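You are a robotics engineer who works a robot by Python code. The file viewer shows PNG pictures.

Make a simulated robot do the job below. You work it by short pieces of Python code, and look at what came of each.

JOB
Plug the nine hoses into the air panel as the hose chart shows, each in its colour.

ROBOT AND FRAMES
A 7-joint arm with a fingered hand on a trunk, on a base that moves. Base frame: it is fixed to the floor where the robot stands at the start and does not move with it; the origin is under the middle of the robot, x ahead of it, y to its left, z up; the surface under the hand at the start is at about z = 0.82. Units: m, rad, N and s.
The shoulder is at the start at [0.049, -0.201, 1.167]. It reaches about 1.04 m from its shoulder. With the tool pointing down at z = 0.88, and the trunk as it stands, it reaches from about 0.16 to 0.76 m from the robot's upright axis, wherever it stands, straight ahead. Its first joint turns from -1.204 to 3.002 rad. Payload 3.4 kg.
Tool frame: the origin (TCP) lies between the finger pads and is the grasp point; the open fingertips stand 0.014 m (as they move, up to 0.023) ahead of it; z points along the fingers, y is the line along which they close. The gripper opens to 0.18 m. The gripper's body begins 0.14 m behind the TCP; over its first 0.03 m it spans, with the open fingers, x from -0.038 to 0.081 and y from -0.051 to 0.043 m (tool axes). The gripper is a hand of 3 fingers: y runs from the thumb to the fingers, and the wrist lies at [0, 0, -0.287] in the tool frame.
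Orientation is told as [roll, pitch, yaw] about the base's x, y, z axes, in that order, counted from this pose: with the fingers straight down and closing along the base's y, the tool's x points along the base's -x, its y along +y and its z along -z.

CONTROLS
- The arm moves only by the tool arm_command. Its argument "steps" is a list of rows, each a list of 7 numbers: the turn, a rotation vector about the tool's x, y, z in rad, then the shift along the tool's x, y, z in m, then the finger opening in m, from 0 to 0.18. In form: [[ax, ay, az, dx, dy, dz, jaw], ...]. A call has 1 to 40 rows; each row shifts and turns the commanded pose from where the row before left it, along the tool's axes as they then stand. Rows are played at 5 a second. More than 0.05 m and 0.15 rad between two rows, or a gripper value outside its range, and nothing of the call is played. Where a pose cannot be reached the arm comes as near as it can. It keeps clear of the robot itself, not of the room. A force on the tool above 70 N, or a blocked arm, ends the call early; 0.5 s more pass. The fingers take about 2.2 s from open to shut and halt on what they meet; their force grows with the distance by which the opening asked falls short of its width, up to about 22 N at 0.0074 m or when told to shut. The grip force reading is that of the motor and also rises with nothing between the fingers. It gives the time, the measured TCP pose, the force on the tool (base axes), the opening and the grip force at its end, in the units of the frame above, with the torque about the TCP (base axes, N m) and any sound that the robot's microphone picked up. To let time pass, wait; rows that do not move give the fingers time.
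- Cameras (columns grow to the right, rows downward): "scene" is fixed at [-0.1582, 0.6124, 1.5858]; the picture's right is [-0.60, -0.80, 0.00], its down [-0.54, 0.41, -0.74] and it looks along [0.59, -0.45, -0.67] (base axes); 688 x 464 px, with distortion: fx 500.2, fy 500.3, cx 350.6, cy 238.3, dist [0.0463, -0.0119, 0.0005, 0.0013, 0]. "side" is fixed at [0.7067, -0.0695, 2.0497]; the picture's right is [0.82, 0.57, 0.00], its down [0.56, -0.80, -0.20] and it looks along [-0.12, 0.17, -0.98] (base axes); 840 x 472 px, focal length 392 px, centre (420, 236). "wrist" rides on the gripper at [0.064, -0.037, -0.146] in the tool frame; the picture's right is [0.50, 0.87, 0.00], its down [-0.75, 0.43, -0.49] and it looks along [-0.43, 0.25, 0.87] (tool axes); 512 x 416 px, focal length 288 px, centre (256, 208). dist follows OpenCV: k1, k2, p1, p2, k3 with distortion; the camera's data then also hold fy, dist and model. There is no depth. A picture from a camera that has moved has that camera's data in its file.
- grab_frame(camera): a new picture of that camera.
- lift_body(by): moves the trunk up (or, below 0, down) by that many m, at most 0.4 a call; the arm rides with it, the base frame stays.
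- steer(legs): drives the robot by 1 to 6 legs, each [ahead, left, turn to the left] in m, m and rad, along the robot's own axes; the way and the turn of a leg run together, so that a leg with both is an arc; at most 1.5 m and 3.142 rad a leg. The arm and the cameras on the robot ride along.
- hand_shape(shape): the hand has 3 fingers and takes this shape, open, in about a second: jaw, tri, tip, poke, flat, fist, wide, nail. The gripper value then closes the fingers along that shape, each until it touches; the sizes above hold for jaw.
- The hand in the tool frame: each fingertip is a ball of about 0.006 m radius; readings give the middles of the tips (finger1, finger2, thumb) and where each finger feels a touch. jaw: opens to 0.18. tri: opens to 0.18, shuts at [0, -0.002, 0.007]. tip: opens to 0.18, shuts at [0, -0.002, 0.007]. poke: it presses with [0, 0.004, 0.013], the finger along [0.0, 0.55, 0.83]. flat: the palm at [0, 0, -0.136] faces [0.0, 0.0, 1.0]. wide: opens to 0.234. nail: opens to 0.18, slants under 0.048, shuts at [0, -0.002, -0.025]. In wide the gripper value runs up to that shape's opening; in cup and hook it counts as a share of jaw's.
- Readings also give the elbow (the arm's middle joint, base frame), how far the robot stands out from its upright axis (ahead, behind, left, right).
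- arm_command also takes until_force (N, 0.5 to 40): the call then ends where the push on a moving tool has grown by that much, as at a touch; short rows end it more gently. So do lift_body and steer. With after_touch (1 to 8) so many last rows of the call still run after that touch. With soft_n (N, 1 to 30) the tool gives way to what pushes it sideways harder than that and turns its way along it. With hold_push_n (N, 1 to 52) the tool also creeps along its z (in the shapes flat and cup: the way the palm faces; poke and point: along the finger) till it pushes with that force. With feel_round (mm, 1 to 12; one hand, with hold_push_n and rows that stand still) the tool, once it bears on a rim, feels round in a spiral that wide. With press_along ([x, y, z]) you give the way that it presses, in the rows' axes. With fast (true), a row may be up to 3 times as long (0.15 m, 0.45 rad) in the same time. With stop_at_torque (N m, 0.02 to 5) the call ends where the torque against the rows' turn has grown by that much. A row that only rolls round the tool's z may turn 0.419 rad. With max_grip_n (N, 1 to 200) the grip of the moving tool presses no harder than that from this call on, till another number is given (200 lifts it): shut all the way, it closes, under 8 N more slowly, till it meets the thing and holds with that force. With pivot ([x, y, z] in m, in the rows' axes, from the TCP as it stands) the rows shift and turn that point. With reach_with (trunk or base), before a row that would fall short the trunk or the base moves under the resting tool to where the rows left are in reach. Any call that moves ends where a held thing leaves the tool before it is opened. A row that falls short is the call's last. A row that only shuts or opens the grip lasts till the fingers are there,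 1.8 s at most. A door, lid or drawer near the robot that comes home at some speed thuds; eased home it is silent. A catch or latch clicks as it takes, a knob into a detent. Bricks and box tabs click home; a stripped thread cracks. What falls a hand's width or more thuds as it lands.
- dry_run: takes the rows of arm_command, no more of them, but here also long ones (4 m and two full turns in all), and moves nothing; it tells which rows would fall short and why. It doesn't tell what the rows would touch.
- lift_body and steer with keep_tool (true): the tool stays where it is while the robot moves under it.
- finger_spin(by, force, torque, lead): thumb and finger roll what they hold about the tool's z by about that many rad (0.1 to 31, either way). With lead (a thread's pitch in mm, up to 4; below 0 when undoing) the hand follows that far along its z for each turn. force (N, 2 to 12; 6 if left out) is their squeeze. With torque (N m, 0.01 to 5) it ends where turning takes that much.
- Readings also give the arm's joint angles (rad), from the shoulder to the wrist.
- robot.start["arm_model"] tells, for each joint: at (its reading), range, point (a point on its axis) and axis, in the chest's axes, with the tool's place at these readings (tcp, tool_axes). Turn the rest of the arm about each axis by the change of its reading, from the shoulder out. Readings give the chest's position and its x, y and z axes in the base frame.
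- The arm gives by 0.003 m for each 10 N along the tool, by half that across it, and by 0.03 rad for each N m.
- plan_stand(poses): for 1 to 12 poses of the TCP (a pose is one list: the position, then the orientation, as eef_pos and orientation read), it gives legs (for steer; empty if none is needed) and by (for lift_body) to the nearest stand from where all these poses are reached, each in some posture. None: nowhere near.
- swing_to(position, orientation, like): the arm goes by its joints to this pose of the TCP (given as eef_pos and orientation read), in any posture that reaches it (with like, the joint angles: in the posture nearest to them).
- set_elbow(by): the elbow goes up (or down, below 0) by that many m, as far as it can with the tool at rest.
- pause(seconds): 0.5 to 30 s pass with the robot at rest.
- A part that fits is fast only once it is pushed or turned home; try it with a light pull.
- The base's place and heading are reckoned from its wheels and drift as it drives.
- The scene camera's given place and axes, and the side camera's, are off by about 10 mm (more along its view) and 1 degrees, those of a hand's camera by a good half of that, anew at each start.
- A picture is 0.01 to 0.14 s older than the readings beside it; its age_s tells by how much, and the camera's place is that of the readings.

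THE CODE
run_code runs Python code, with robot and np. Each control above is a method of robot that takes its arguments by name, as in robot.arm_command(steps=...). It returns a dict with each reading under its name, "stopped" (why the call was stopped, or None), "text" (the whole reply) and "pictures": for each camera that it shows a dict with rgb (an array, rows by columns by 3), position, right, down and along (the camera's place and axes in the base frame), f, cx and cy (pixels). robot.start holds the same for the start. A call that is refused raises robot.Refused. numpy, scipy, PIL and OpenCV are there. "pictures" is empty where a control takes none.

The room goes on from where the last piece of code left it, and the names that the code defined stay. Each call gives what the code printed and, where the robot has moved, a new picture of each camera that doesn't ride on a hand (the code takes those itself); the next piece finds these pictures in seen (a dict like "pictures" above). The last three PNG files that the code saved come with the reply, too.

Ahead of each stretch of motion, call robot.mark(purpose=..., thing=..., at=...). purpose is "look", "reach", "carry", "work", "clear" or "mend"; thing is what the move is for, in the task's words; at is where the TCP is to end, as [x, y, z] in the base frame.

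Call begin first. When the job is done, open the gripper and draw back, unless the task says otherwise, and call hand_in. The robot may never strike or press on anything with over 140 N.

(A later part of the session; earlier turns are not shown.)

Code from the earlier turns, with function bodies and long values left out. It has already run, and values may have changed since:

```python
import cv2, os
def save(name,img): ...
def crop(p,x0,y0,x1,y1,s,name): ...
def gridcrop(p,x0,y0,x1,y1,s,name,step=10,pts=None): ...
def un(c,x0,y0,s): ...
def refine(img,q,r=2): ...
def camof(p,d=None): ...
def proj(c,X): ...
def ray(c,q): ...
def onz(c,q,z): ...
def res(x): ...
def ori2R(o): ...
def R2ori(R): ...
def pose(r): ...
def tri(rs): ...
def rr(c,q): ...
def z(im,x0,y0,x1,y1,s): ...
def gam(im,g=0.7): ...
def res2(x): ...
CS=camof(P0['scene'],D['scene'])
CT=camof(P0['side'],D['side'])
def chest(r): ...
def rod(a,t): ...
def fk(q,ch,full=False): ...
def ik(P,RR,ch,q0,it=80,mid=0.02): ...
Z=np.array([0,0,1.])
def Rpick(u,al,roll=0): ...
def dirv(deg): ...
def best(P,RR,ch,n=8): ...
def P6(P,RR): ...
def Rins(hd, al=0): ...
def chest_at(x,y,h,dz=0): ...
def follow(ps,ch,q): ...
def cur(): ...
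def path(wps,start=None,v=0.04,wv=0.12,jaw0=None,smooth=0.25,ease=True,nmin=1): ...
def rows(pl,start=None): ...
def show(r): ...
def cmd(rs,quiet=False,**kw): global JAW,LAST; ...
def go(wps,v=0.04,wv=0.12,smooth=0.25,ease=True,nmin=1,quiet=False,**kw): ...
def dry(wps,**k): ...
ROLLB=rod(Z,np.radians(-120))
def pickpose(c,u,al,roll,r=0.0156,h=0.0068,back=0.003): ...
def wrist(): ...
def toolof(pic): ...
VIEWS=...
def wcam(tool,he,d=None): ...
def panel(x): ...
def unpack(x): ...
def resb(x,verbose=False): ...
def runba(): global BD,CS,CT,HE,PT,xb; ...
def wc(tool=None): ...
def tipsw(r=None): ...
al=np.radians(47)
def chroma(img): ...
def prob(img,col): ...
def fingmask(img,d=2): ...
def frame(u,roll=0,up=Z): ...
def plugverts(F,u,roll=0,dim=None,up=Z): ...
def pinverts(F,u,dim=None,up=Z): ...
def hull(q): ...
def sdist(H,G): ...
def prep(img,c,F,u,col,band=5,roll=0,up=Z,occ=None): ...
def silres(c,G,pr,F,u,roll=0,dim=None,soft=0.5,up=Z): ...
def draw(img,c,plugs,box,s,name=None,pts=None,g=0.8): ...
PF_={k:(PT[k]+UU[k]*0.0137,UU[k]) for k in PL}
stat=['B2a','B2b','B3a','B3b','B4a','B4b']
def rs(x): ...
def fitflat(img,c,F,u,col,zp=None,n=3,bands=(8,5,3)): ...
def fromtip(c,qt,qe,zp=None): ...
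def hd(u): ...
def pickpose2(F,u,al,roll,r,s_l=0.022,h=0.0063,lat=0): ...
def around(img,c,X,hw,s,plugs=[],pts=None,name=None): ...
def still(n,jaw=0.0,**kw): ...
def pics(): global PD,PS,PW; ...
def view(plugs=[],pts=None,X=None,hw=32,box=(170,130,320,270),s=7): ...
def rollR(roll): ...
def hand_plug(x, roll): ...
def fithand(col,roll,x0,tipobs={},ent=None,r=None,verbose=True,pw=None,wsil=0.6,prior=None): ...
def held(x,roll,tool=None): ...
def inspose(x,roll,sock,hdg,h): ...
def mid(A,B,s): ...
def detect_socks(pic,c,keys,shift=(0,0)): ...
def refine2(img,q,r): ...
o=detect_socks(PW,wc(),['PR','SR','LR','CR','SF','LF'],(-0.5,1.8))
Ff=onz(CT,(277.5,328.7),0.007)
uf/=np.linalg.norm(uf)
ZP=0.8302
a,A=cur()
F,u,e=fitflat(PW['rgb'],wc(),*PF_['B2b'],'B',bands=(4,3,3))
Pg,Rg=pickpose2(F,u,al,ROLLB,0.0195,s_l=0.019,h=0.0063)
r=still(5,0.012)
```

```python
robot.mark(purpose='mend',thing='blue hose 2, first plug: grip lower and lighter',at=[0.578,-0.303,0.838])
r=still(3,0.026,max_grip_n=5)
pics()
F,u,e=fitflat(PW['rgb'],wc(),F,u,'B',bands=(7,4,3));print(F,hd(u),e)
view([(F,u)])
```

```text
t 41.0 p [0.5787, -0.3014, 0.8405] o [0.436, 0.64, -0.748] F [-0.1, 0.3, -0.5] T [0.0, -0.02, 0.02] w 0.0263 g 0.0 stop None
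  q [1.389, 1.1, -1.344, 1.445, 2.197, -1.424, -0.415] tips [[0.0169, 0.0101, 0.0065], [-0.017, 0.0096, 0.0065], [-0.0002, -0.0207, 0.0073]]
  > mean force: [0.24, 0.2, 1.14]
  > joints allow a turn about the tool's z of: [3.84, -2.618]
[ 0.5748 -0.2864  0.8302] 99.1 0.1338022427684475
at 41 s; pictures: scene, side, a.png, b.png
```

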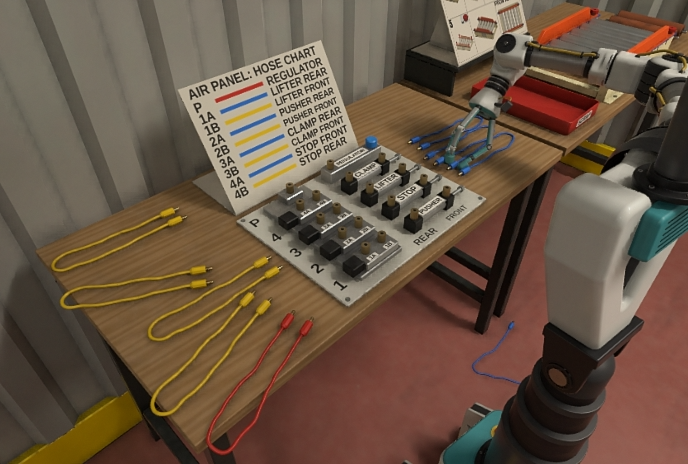

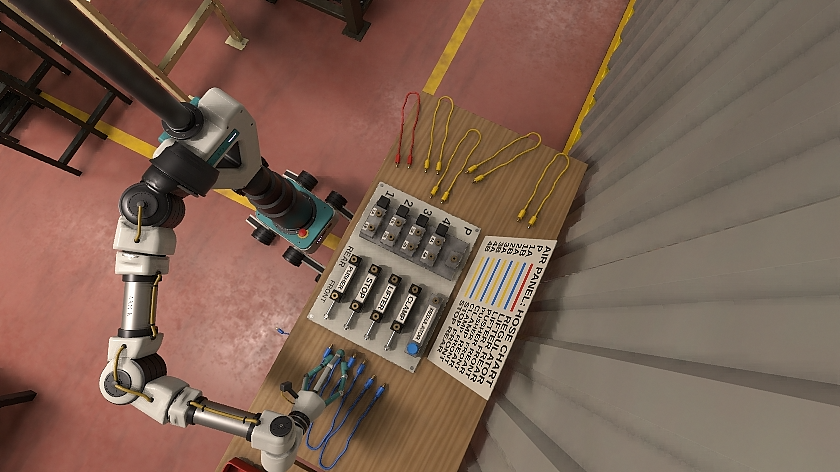

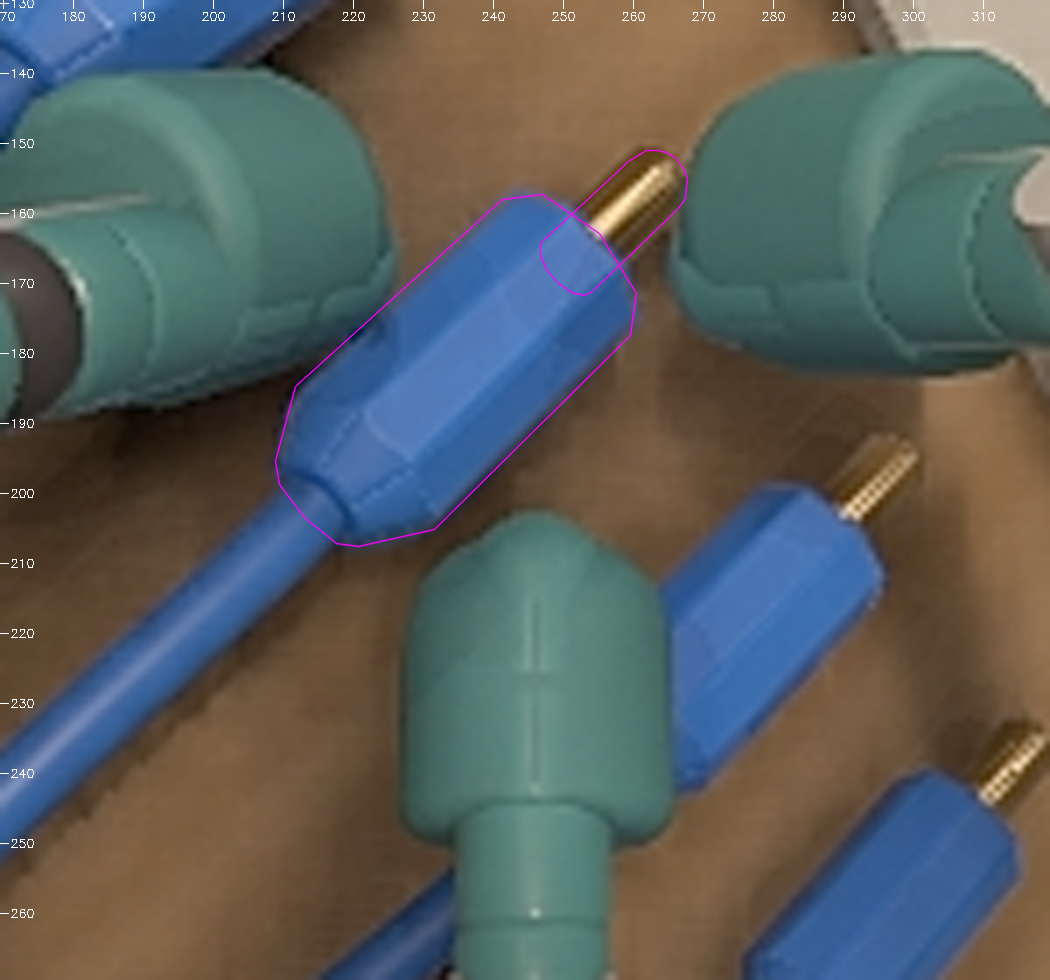

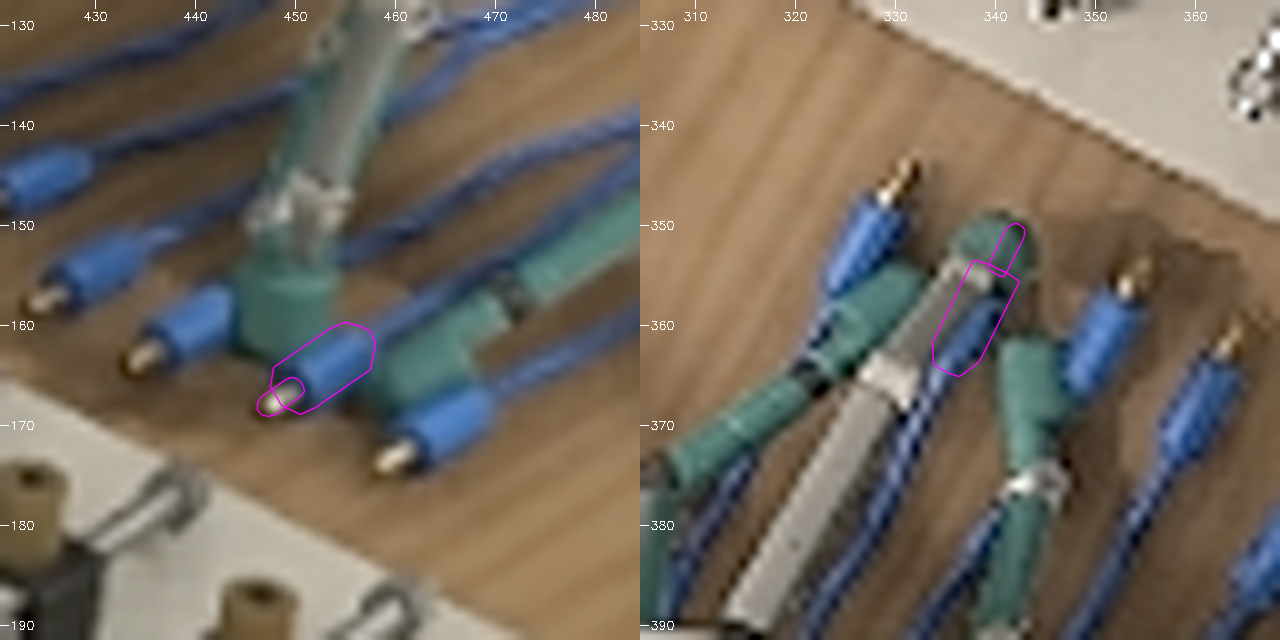

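```python
Pg,Rg=pickpose2(F,u,al,ROLLB,0.0165,s_l=0.019,h=0.0035);print(Pg)
go([(Pg,Rg,0.021)],v=0.002,ease=False,nmin=3)
print(tipsw())
r=still(5,0.012,max_grip_n=5);print(tipsw())
pics();view([(F,u)])
```

```text
[ 0.5776 -0.3039  0.8367]
t 42.2 p [0.5773, -0.3033, 0.8373] o [0.44, 0.637, -0.746] F [0.1, -0.4, 4.5] T [0.01, 0.02, -0.05] w 0.0183 g 1.4 stop None
  q [1.382, 1.105, -1.342, 1.449, 2.194, -1.415, -0.424] tips [[0.01, 0.0063, 0.005], [-0.0122, 0.0083, 0.007], [-0.0004, -0.0139, 0.0063]]
  > touch: [[0.0084, 0.0069, 0.0112], [-0.01, 0.0036, 0.0065], [-0.0034, -0.0143, 0.0116]]
  > joints allow a turn about the tool's z of: [3.84, -2.618]
  rows 3 err mm [-0.3  0.6  0.6] rot [ 0.006  0.002 -0.005]
[[ 0.5759 -0.2914  0.8418]
 [ 0.5904 -0.3011  0.8278]
 [ 0.5657 -0.3061  0.8277]]
t 43.4 p [0.5774, -0.3032, 0.8371] o [0.442, 0.638, -0.749] F [0.8, 0.8, 2.8] T [0.06, 0.01, -0.04] w 0.0184 g 4.5 stop None
  q [1.381, 1.105, -1.342, 1.447, 2.194, -1.415, -0.426] tips [[0.01, 0.0063, 0.005], [-0.0122, 0.0083, 0.007], [0.0004, -0.013, 0.0067]]
  > mean force: [0.35, 0.59, 2.94]
  > touch: [[0.0078, 0.007, 0.0123], [-0.0105, 0.0033, 0.0073], [-0.0025, -0.0087, 0.0062]]
  > joints allow a turn about the tool's z of: [3.84, -2.618]
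[[ 0.5761 -0.2913  0.8416]
 [ 0.5905 -0.3011  0.8276]
 [ 0.566  -0.3048  0.828 ]]
at 43 s; pictures: scene, side, a.png, b.png
```

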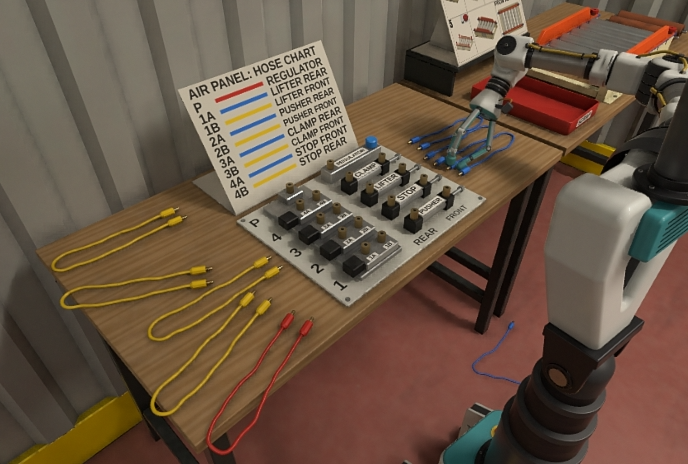

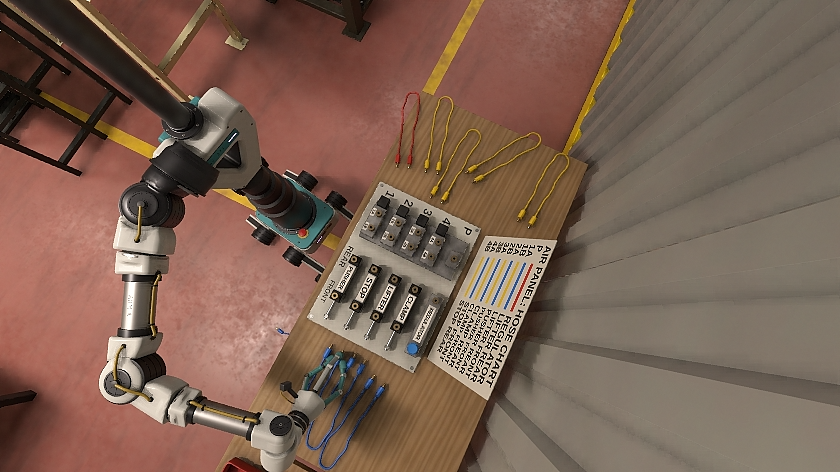

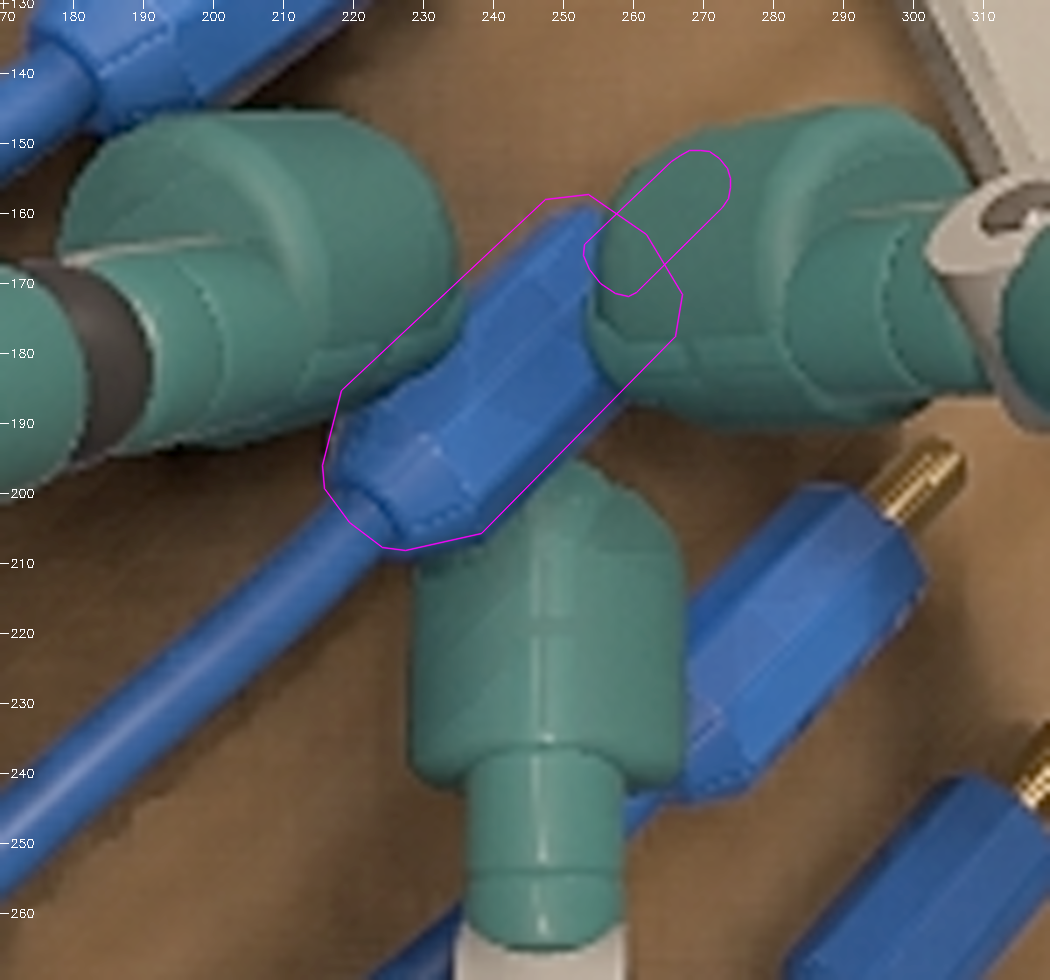

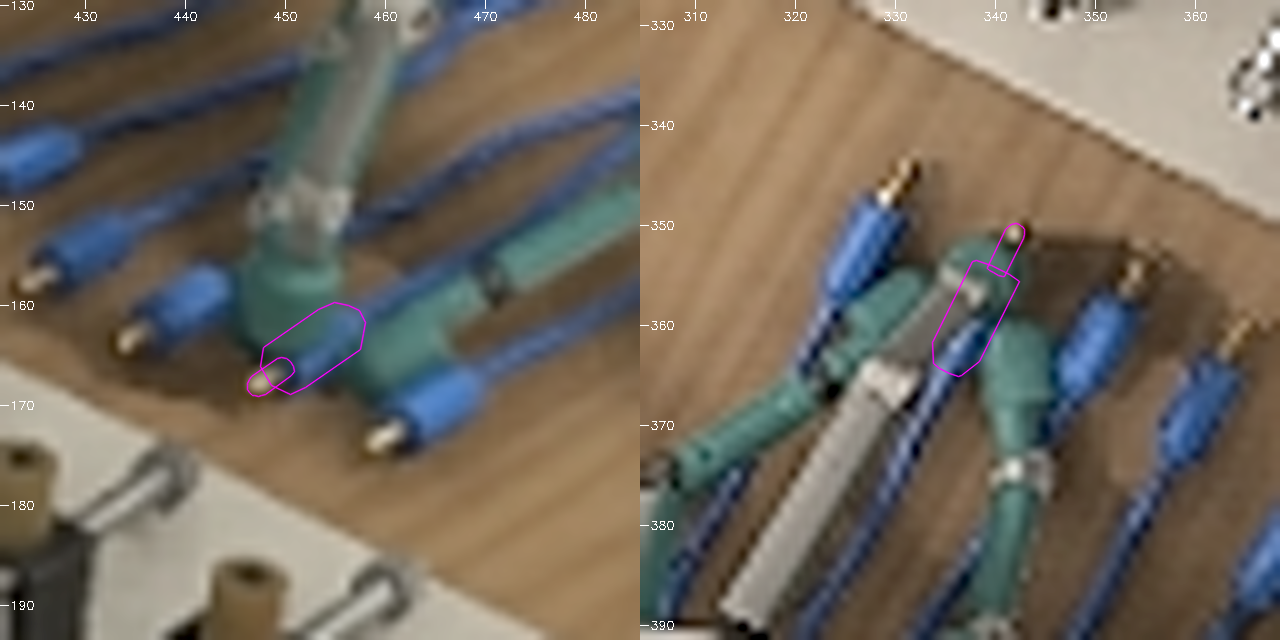

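```python
robot.mark(purpose='carry',thing='blue hose 2, first plug to LIFTER REAR',at=[float(x) for x in PT['LR']+[0,0,0.02]])
a,A=cur()
go([(a+[0,0.001,0.012],A,0.012),(a+[0,0.012,0.035],A,0.012)],v=0.008)
pics();a0=np.radians(40);XH0=np.r_[np.array([0,0.005,0.007])+0.018*np.array([0,-np.sin(a0),np.cos(a0)]),a0,0,0]
xh=fithand('B',ROLLB,XH0)
im1=draw(PW['rgb'],wc(),[held(xh,ROLLB)],(190,135,300,240),6)
r=robot.pause(seconds=3);LAST=r;show(r)
pics();xh=fithand('B',ROLLB,XH0)
view([held(xh,ROLLB)])
save('a.png',np.hstack([im1,draw(PW['rgb'],wc(),[held(xh,ROLLB)],(190,135,300,240),6)]))
```

```text
t 45.4 p [0.5771, -0.2921, 0.8717] o [0.437, 0.634, -0.748] F [0.3, 0.3, -0.2] T [0.03, -0.05, 0.04] w 0.0172 g 5.5 stop None
  q [1.419, 1.117, -1.316, 1.504, 2.194, -1.438, -0.347] tips [[0.0067, 0.0037, 0.0046], [-0.0119, 0.0065, 0.0071], [-0.0005, -0.0138, 0.0063]]
  > touch: [[0.0033, 0.0034, 0.0099], [-0.01, 0.0031, 0.0066], [-0.0014, -0.0094, 0.0057]]
  > joints allow a turn about the tool's z of: [3.491, -2.618]
  rows 7 err mm [-0.3 -0.9 -0.4] rot [-0.006 -0.     0.004]
x mm [ 0.9 -5.5 18.4] al,yaw,spin [ 42.2   0.8 -12.8] tip [  1.1 -15.6  29.6] sil 0.11 322 tipres [] [] d [10.9 11.  12.5] stations [ 8.8 16.7 17.8]
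t 48.9 p [0.5772, -0.2921, 0.8718] o [0.438, 0.635, -0.747] F [0.3, -0.7, -0.2] T [-0.03, 0.03, -0.01] w 0.0183 g 4.9 stop None
  q [1.419, 1.117, -1.316, 1.503, 2.194, -1.438, -0.347] tips [[0.0093, 0.005, 0.0057], [-0.011, 0.0065, 0.0059], [-0.0003, -0.0144, 0.0073]]
  > mean force: [0.1, -0.06, -0.2]
  > touch: [[0.0047, 0.004, 0.0102], [-0.0095, 0.0031, 0.0064], [-0.0016, -0.0094, 0.0061]]
x mm [ 0.6 -6.1 17.7] al,yaw,spin [ 44.6   0.6 -10.3] tip [  0.7 -16.6  28.3] sil 0.11 340 tipres [] [] d [11.6 10.8 12.9] stations [ 5.4 17.  17.1]
at 49 s; pictures: scene, side, b.png, a.png
```

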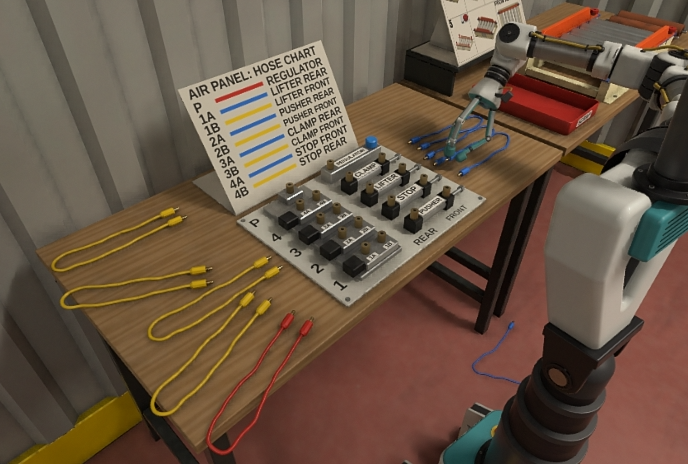

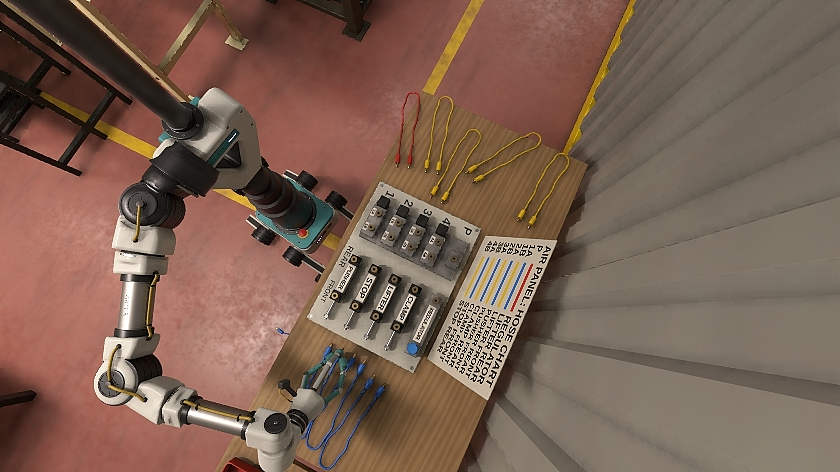

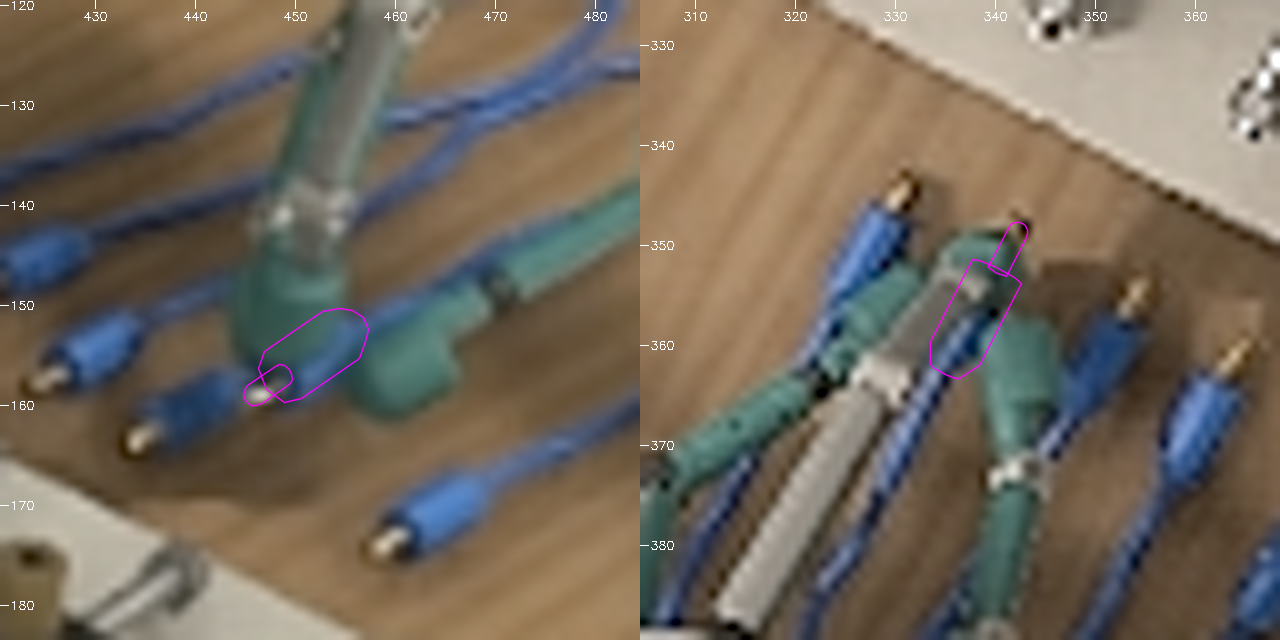

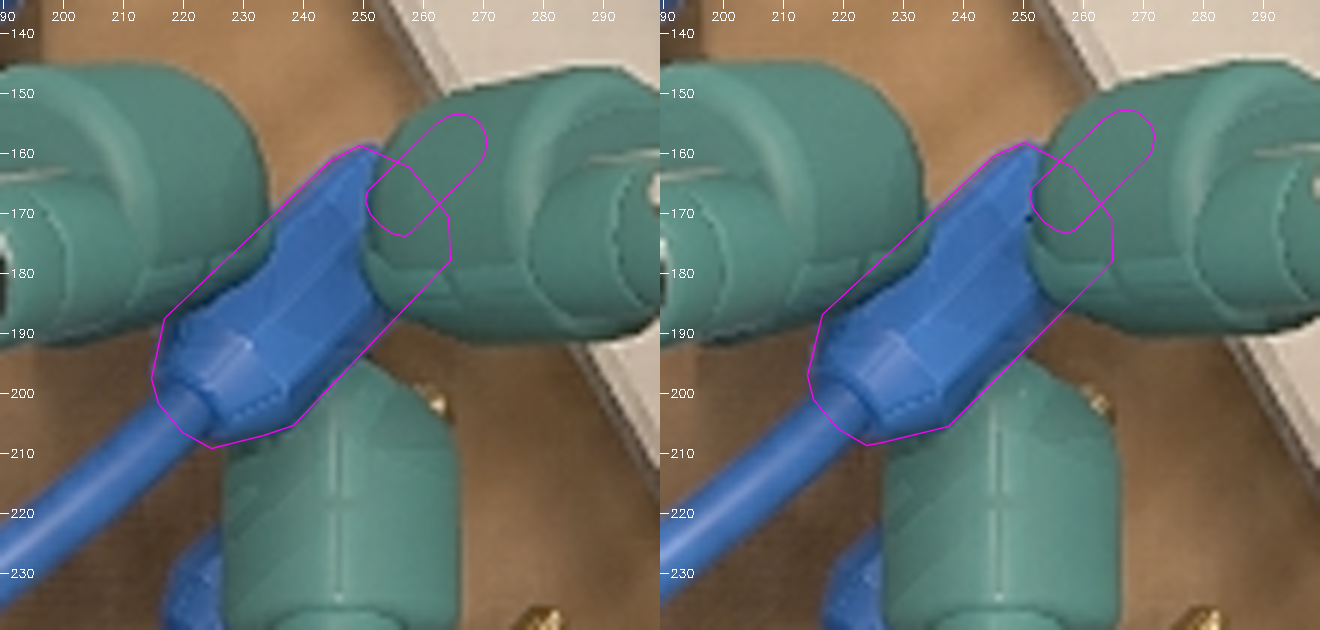

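```python
Pi,Ri=inspose(xh,ROLLB,PT['LR'],98,0.012)
a,A=cur();print(Pi)
wp=[(np.array([0.58,-0.22,0.93]),mid(A,Ri,0.35),0.012),(np.array([0.58,-0.14,0.95]),mid(A,Ri,0.65),0.012)]
dry(wp+[(Pi+[0,-0.01,0.02],Ri,0.012),(Pi-[0,0,0.025],Ri,0.012)])
go(wp,v=0.02,wv=0.07)
pics()
if not LAST['stopped']: xh=fithand('B',ROLLB,xh)
view([held(xh,ROLLB)],hw=70)
```

```text
[ 0.5807 -0.0053  0.9283]
16 every row is in reach
fingertips at the last pose, as now bent (base frame): [[0.578, -0.002, 0.89], [0.59, -0.012, 0.901], [0.568, -0.016, 0.901]]
t 52.8 p [0.5776, -0.1392, 0.9498] o [-0.133, -0.208, -0.883] F [1.0, 0.1, -1.2] T [0.03, 0.04, 0.02] w 0.0169 g 5.3 stop None
  q [1.857, 0.581, -1.646, 1.909, 1.635, -1.777, 0.639] tips [[0.0082, 0.0043, 0.0059], [-0.0102, 0.005, 0.0061], [-0.0003, -0.0131, 0.0052]]
  > touch: [[0.0081, 0.004, 0.013], [-0.0108, 0.0013, 0.0121], [-0.0035, -0.0093, 0.0082]]
  > joints allow a turn about the tool's z of: [2.269, -3.491]
  rows 17 err mm [-2.4  0.8 -0.2] rot [-0.004 -0.002  0.003]
x mm [ 9.5 -6.7 19.3] al,yaw,spin [34.  19.6 -8. ] tip [ 14.5 -14.6  31. ] sil 0.55 18 tipres [] [] d [11.3  7.  13.5] stations [12.4 17.2 25.1]
at 53 s; pictures: scene, side, a.png, b.png
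```

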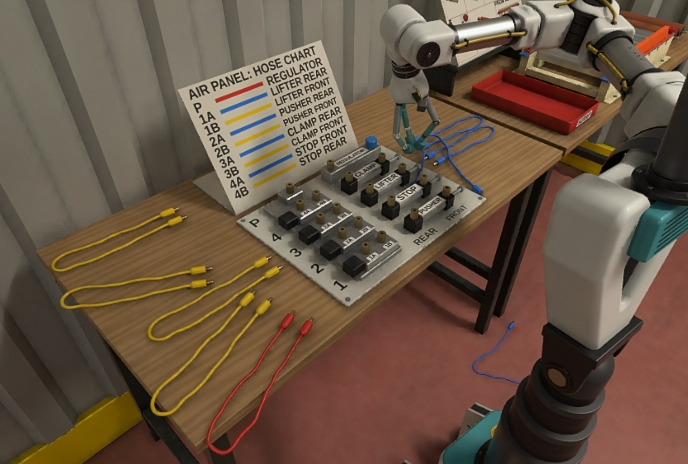

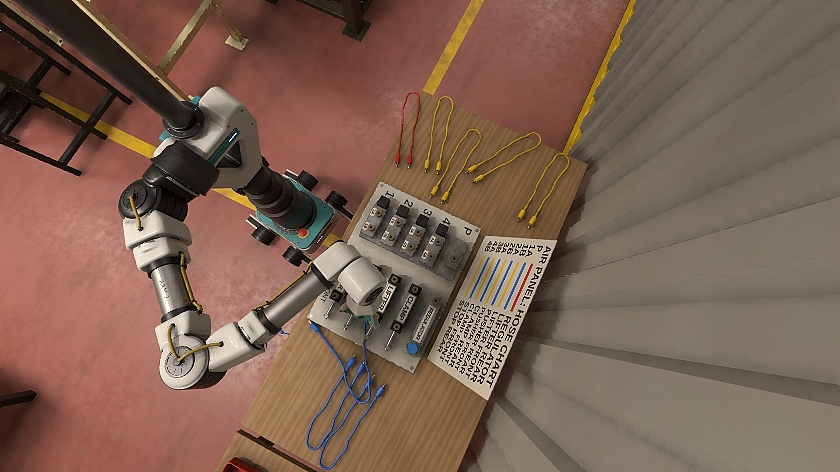

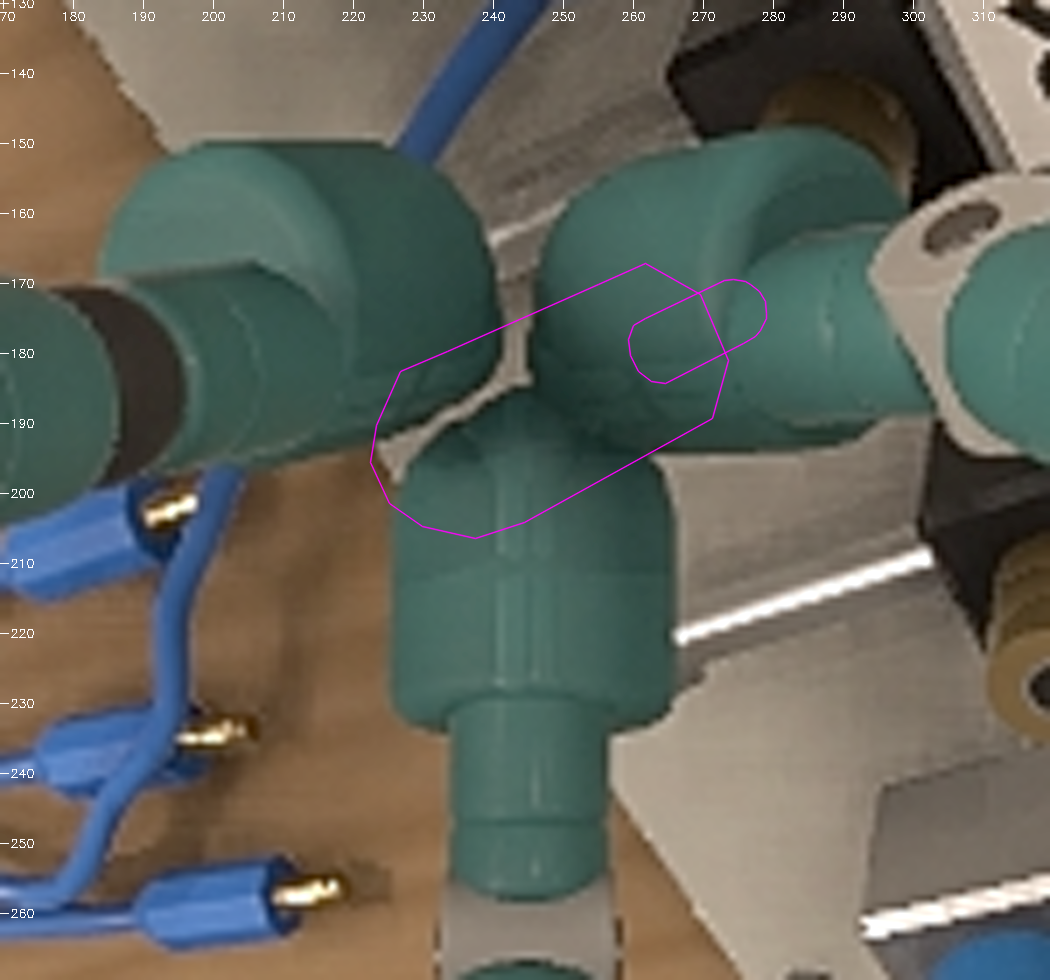

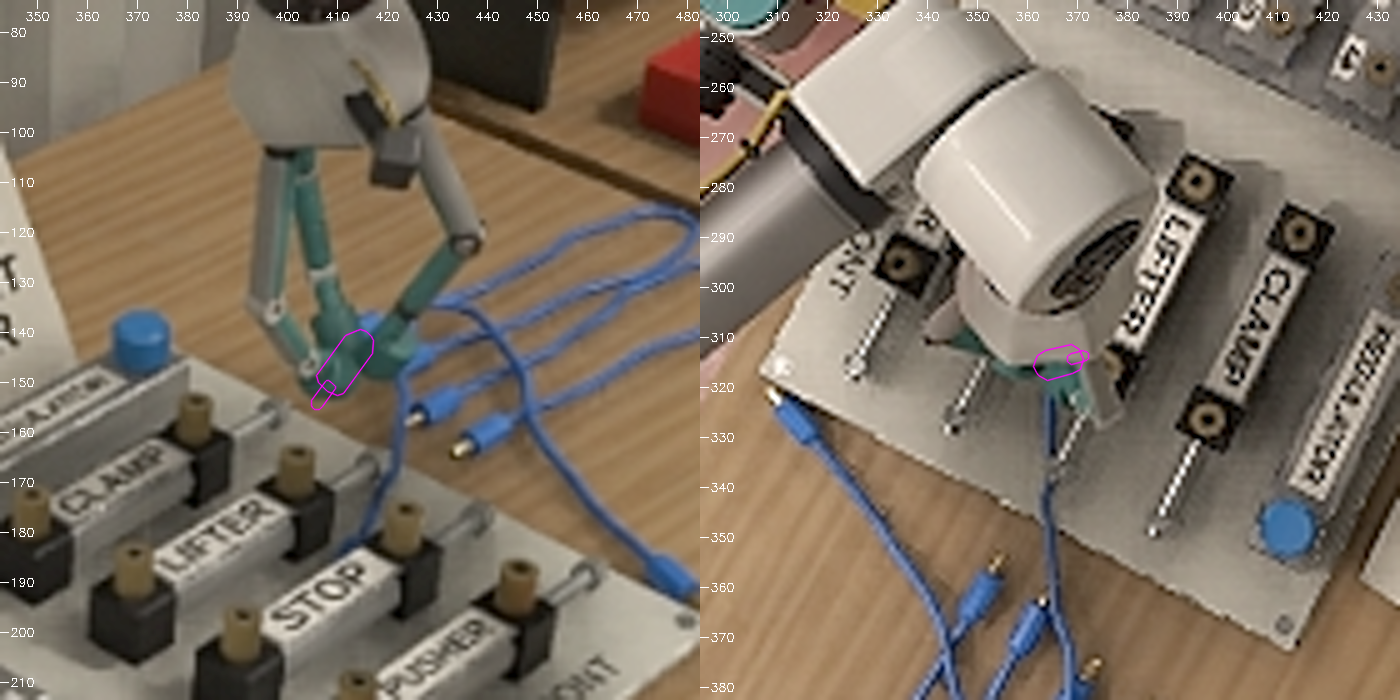

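```python
pics()
draw(PD['rgb'],CT,[],(280,270,430,472),6,'a.png');draw(PS['rgb'],CS,[],(370,100,510,230),8,'b.png');save('c.png',gam(z(PW['rgb'],0,0,512,416,2),0.8))
```

```text
at 53 s; pictures: a.png, b.png, c.png
```

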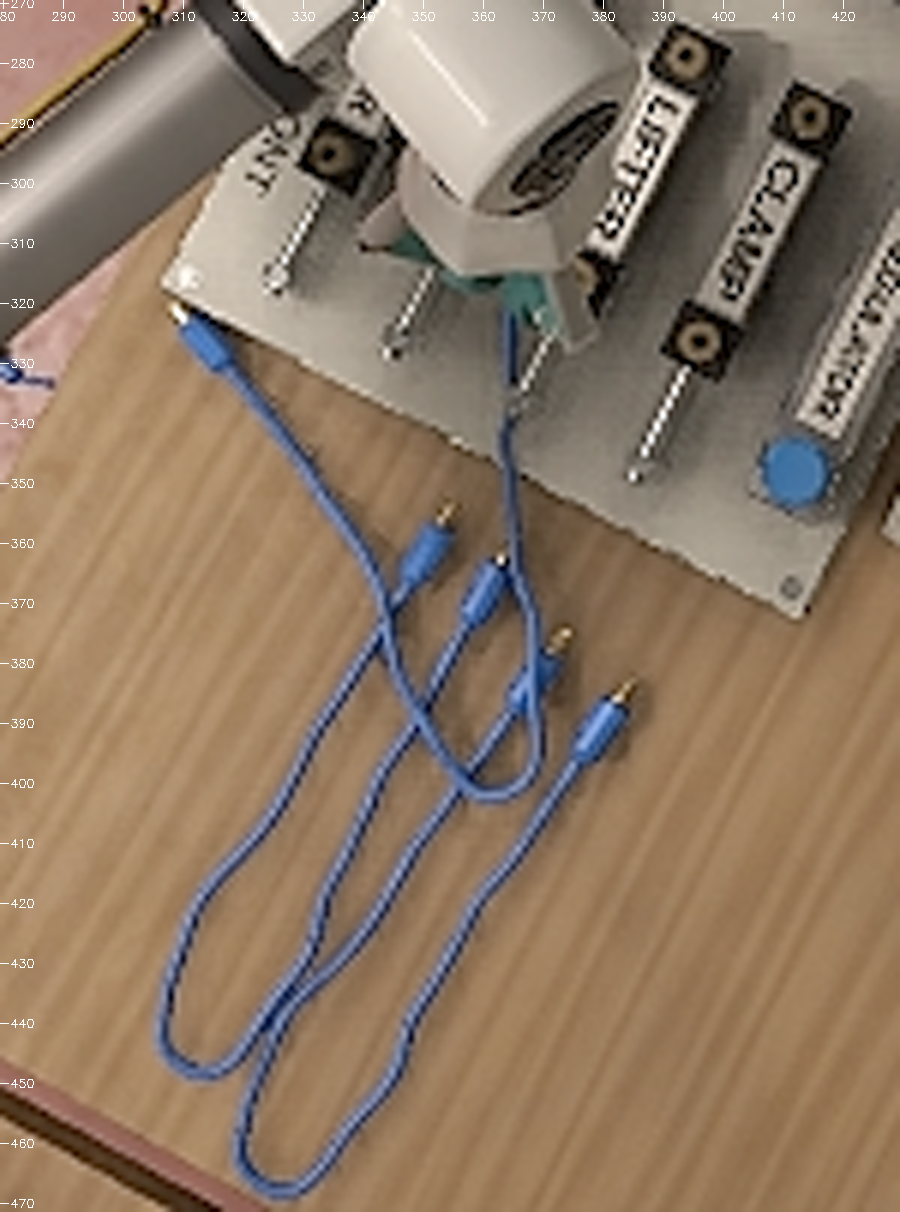

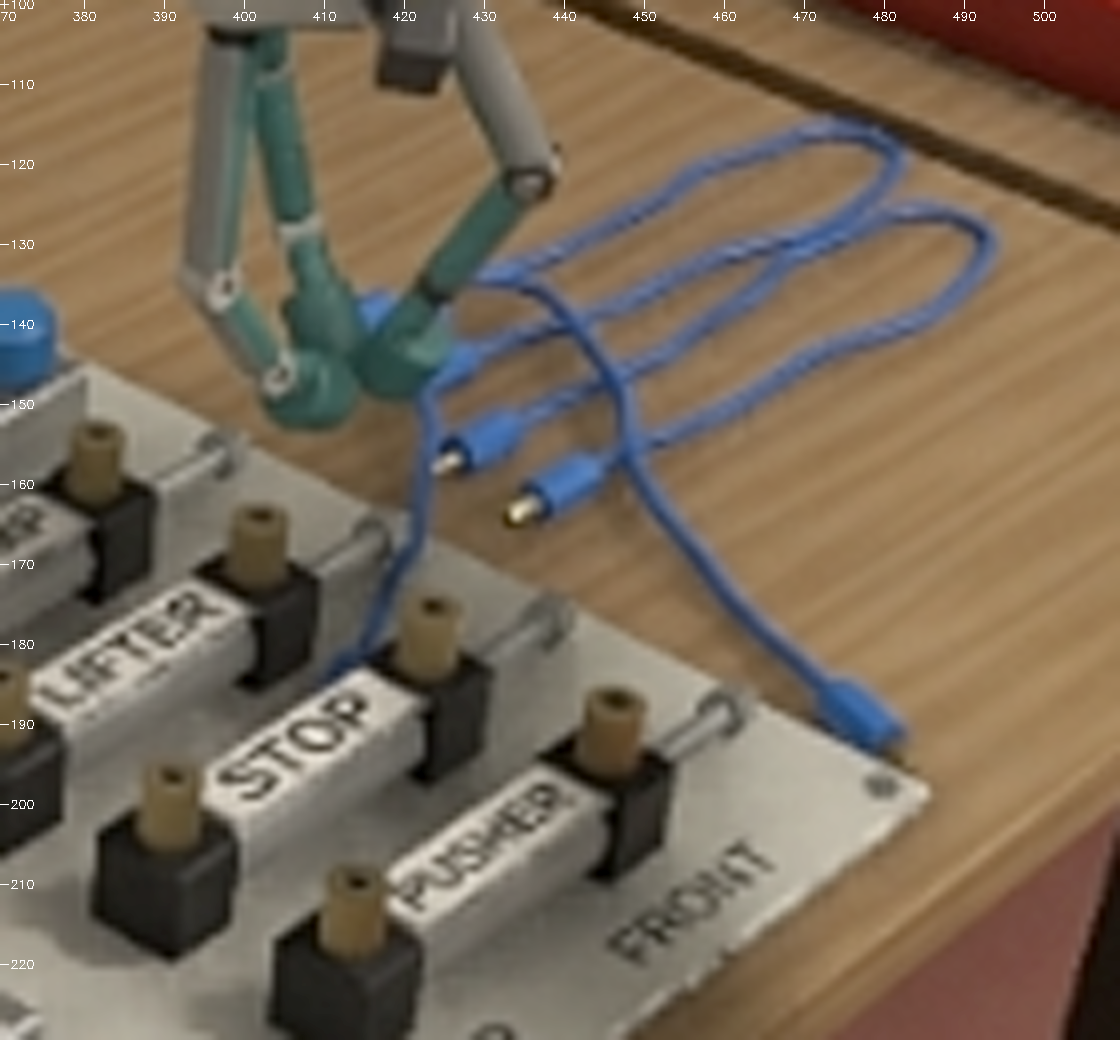

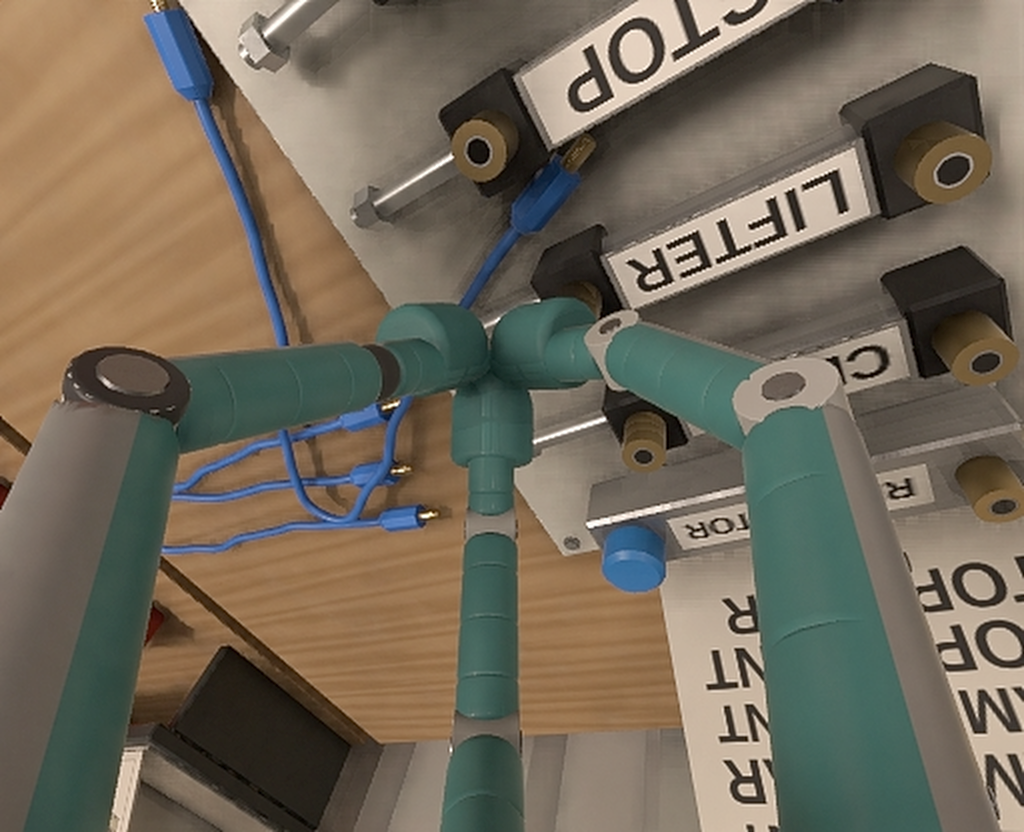

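```python
def dens(pts,n=400):
    pts=np.array(pts,float);d=np.r_[0,np.cumsum(np.linalg.norm(np.diff(pts,axis=0),axis=1))];t=np.linspace(0,d[-1],n)
    return np.stack([np.interp(t,d,pts[:,i]) for i in range(pts.shape[1])],1)
def curve3d(cA,ptsA,cB,ptsB,zr=(0.80,1.15)):
    B=dens(ptsB);out=[]
    for q in ptsA:
        zs=np.arange(zr[0],zr[1],0.0005);X=np.array([onz(cA,q,z_) for z_ in zs]);Q=proj(cB,X)
        d=np.linalg.norm(Q[:,None]-B[None],axis=2).min(1);i=d.argmin();out.append(np.r_[X[i],d[i]])
    return np.array(out)
sA=[un(v,280,270,6) for v in [(230,368),(290,450),(350,540),(385,610),(400,680),(430,740),(465,790)]]
cA=[un(v,370,100,8) for v in [(822,690),(740,610),(680,530),(632,460),(620,380),(590,335),(545,290),(490,272)]]
print(curve3d(CT,sA,CS,cA))
sB=[un(v,280,270,6) for v in [(512,330),(510,390),(505,440),(513,510),(520,580),(533,630)]]
cB=[un(v,370,100,8) for v in [(360,660),(385,600),(415,540),(425,480),(430,420),(420,395)]]
print(curve3d(CT,sB,CS,cB))
wB=[un(v,0,0,2) for v in [(517,230),(490,268),(465,303)]];print(curve3d(wc(),wB,CS,cB))
wB=[un(v,0,0,2) for v in [(404,402),(390,430),(385,470),(360,505),(340,518),(310,508)]];print(curve3d(wc(),wB,CT,[un(v,280,270,6) for v in [(512,330),(510,390),(505,440),(513,510),(520,580),(533,630),(536,700),(540,760),(520,790),(490,797),(465,790),(430,740)]]))
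for k,qt,qe,zp in [('B2a',(77,-3),(99,49),ZP),('B2b',(295,69),(258,116),ZP+0.006)]:
    F,u,e=fitflat(PW['rgb'],wc(),*fromtip(wc(),qt,qe,zp),'B',zp=zp,bands=(5,3,3));PF_[k]=(F,u);print(k,F,hd(u),e)
ex=np.array([np.cos(BD['pan'][3]),np.sin(BD['pan'][3]),0]);ey=np.array([-ex[1],ex[0],0]);O=PT['1A']*[1,1,0]
def pan(X): X=np.asarray(X)-O;return np.stack([X@ex,X@ey,X[...,2]],-1)
def unpan(a,b,c): return O+ex*a+ey*b+Z*c
# plate corners from the wrist pictures
print('plate',pan(onz(wcam(VIEWS[-1]['tool'],HE),un((30,382),150,20,3),0.829)),pan(onz(wcam(VIEWS[3]['tool'],HE),un((25,268),0,20,3),0.829)),pan(onz(wcam(VIEWS[3]['tool'],HE),un((456,1008),0,20,3),0.829)),pan(onz(wcam(VIEWS[2]['tool'],HE),un((1269,541),0,0,4),0.829)),pan(onz(wcam(VIEWS[2]['tool'],HE),un((968,1131),0,0,4),0.829)))
print('nut',pan(tri([rr(wcam(VIEWS[3]['tool'],HE),un((298,595),0,20,3)),rr(wcam(VIEWS[-1]['tool'],HE),un((565,532),0,0,2))])[0]),pan(tri([rr(wcam(VIEWS[3]['tool'],HE),un((371,738),0,20,3)),rr(wcam(VIEWS[-1]['tool'],HE),un((628,602),0,0,2))])[0]))
for k in ['B2a','B2b','B3a','B3b','B4a','B4b']: print(k,pan(PF_[k][0]))
```

```text
[[ 0.478  -0.2691  0.83    0.2946]
 [ 0.5265 -0.2845  0.826   0.0609]
 [ 0.5779 -0.3011  0.831   0.04  ]
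 [ 0.6123 -0.317   0.8345  0.0078]
 [ 0.638  -0.3388  0.8355  0.0127]
 [ 0.6666 -0.3523  0.837   0.0503]
 [ 0.6941 -0.3612  0.836   0.0487]]
[[ 0.5845 -0.1731  0.835   0.0341]
 [ 0.6008 -0.1975  0.8335  0.0482]
 [ 0.6134 -0.218   0.8375  0.0322]
 [ 0.6361 -0.2436  0.832   0.0276]
 [ 0.6589 -0.2674  0.8385  0.1337]
 [ 0.6773 -0.2873  0.8125  0.0058]]
[[ 0.5712 -0.1541  0.837   0.0145]
 [ 0.5835 -0.1724  0.837   0.0289]
 [ 0.5964 -0.1915  0.836   0.0408]]
[[ 0.6564 -0.271   0.808   0.0066]
 [ 0.6574 -0.2692  0.836   0.6885]
 [ 0.6367 -0.2294  0.9035  0.0186]
 [ 0.7134 -0.3274  0.831   0.0499]
 [ 0.7158 -0.3418  0.8385  0.0716]
 [ 0.7019 -0.357   0.8405  0.1201]]
B2a [ 0.4461 -0.2642  0.8302] 168.8 0.13261057117167685
B2b [ 0.5555 -0.1268  0.8362] 118.0 0.2052318474817335
plate [-0.056  -0.3796  0.829 ] [-0.057  -0.3794  0.829 ] [ 0.3053 -0.3796  0.829 ] [-0.0559  0.1099  0.829 ] [0.3056 0.1106 0.829 ]
nut [ 0.0787 -0.3405  0.8847] [ 0.1395 -0.3412  0.8828]
B2a [-0.0353 -0.3887  0.8302]
B2b [ 0.0931 -0.2688  0.8362]
B3a [ 0.1203 -0.4228  0.8302]
B3b [ 0.1606 -0.424   0.8302]
B4a [ 0.2032 -0.4496  0.8302]
B4b [ 0.242  -0.4555  0.8302]
at 53 s; pictures: none, as the robot has not moved
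```

```python
def Rdown(h1):  # tool straight down, finger1 toward heading h1
    return Rins(h1+180)@ROLLB
apex=np.array([0.711,-0.351,0.838])
Rv=Rdown(143)
robot.mark(purpose='mend',thing='blue hose 2: take its bend to draw it clear',at=[0.711,-0.351,0.845])
wp=[(np.array([0.66,-0.28,0.94]),mid(cur()[1],Rv,0.7),0.03),(apex+[0,0,0.05],Rv,0.034)]
d_=dry(wp+[(apex+[0,0,0.005],Rv,0.034),(np.array([0.57,-0.52,0.86]),Rdown(103),0.0)])
go(wp)
pics();view(pts=[apex],box=(130,70,380,290),s=5,hw=50)
```

```text
17 every row is in reach
fingertips at the last pose, as now bent (base frame): [[0.569, -0.514, 0.854], [0.576, -0.523, 0.854], [0.564, -0.526, 0.854]]
t 56.0 p [0.712, -0.3495, 0.8874] o [0.004, 0.0, -0.124] F [-0.3, 0.6, 0.6] T [0.01, 0.0, 0.0] w 0.0315 g 0.1 stop None
  q [1.712, 0.757, -1.606, 1.29, 1.6, -1.571, -0.915] tips [[0.0203, 0.0117, 0.0076], [-0.0199, 0.0103, 0.008], [-0.0001, -0.0231, 0.0082]]
  > joints allow a turn about the tool's z of: [3.84, -1.92]
  rows 10 err mm [ 1.   1.5 -0.6] rot [ 0.004 -0.    -0.002]
at 56 s; pictures: scene, side, a.png, b.png
```

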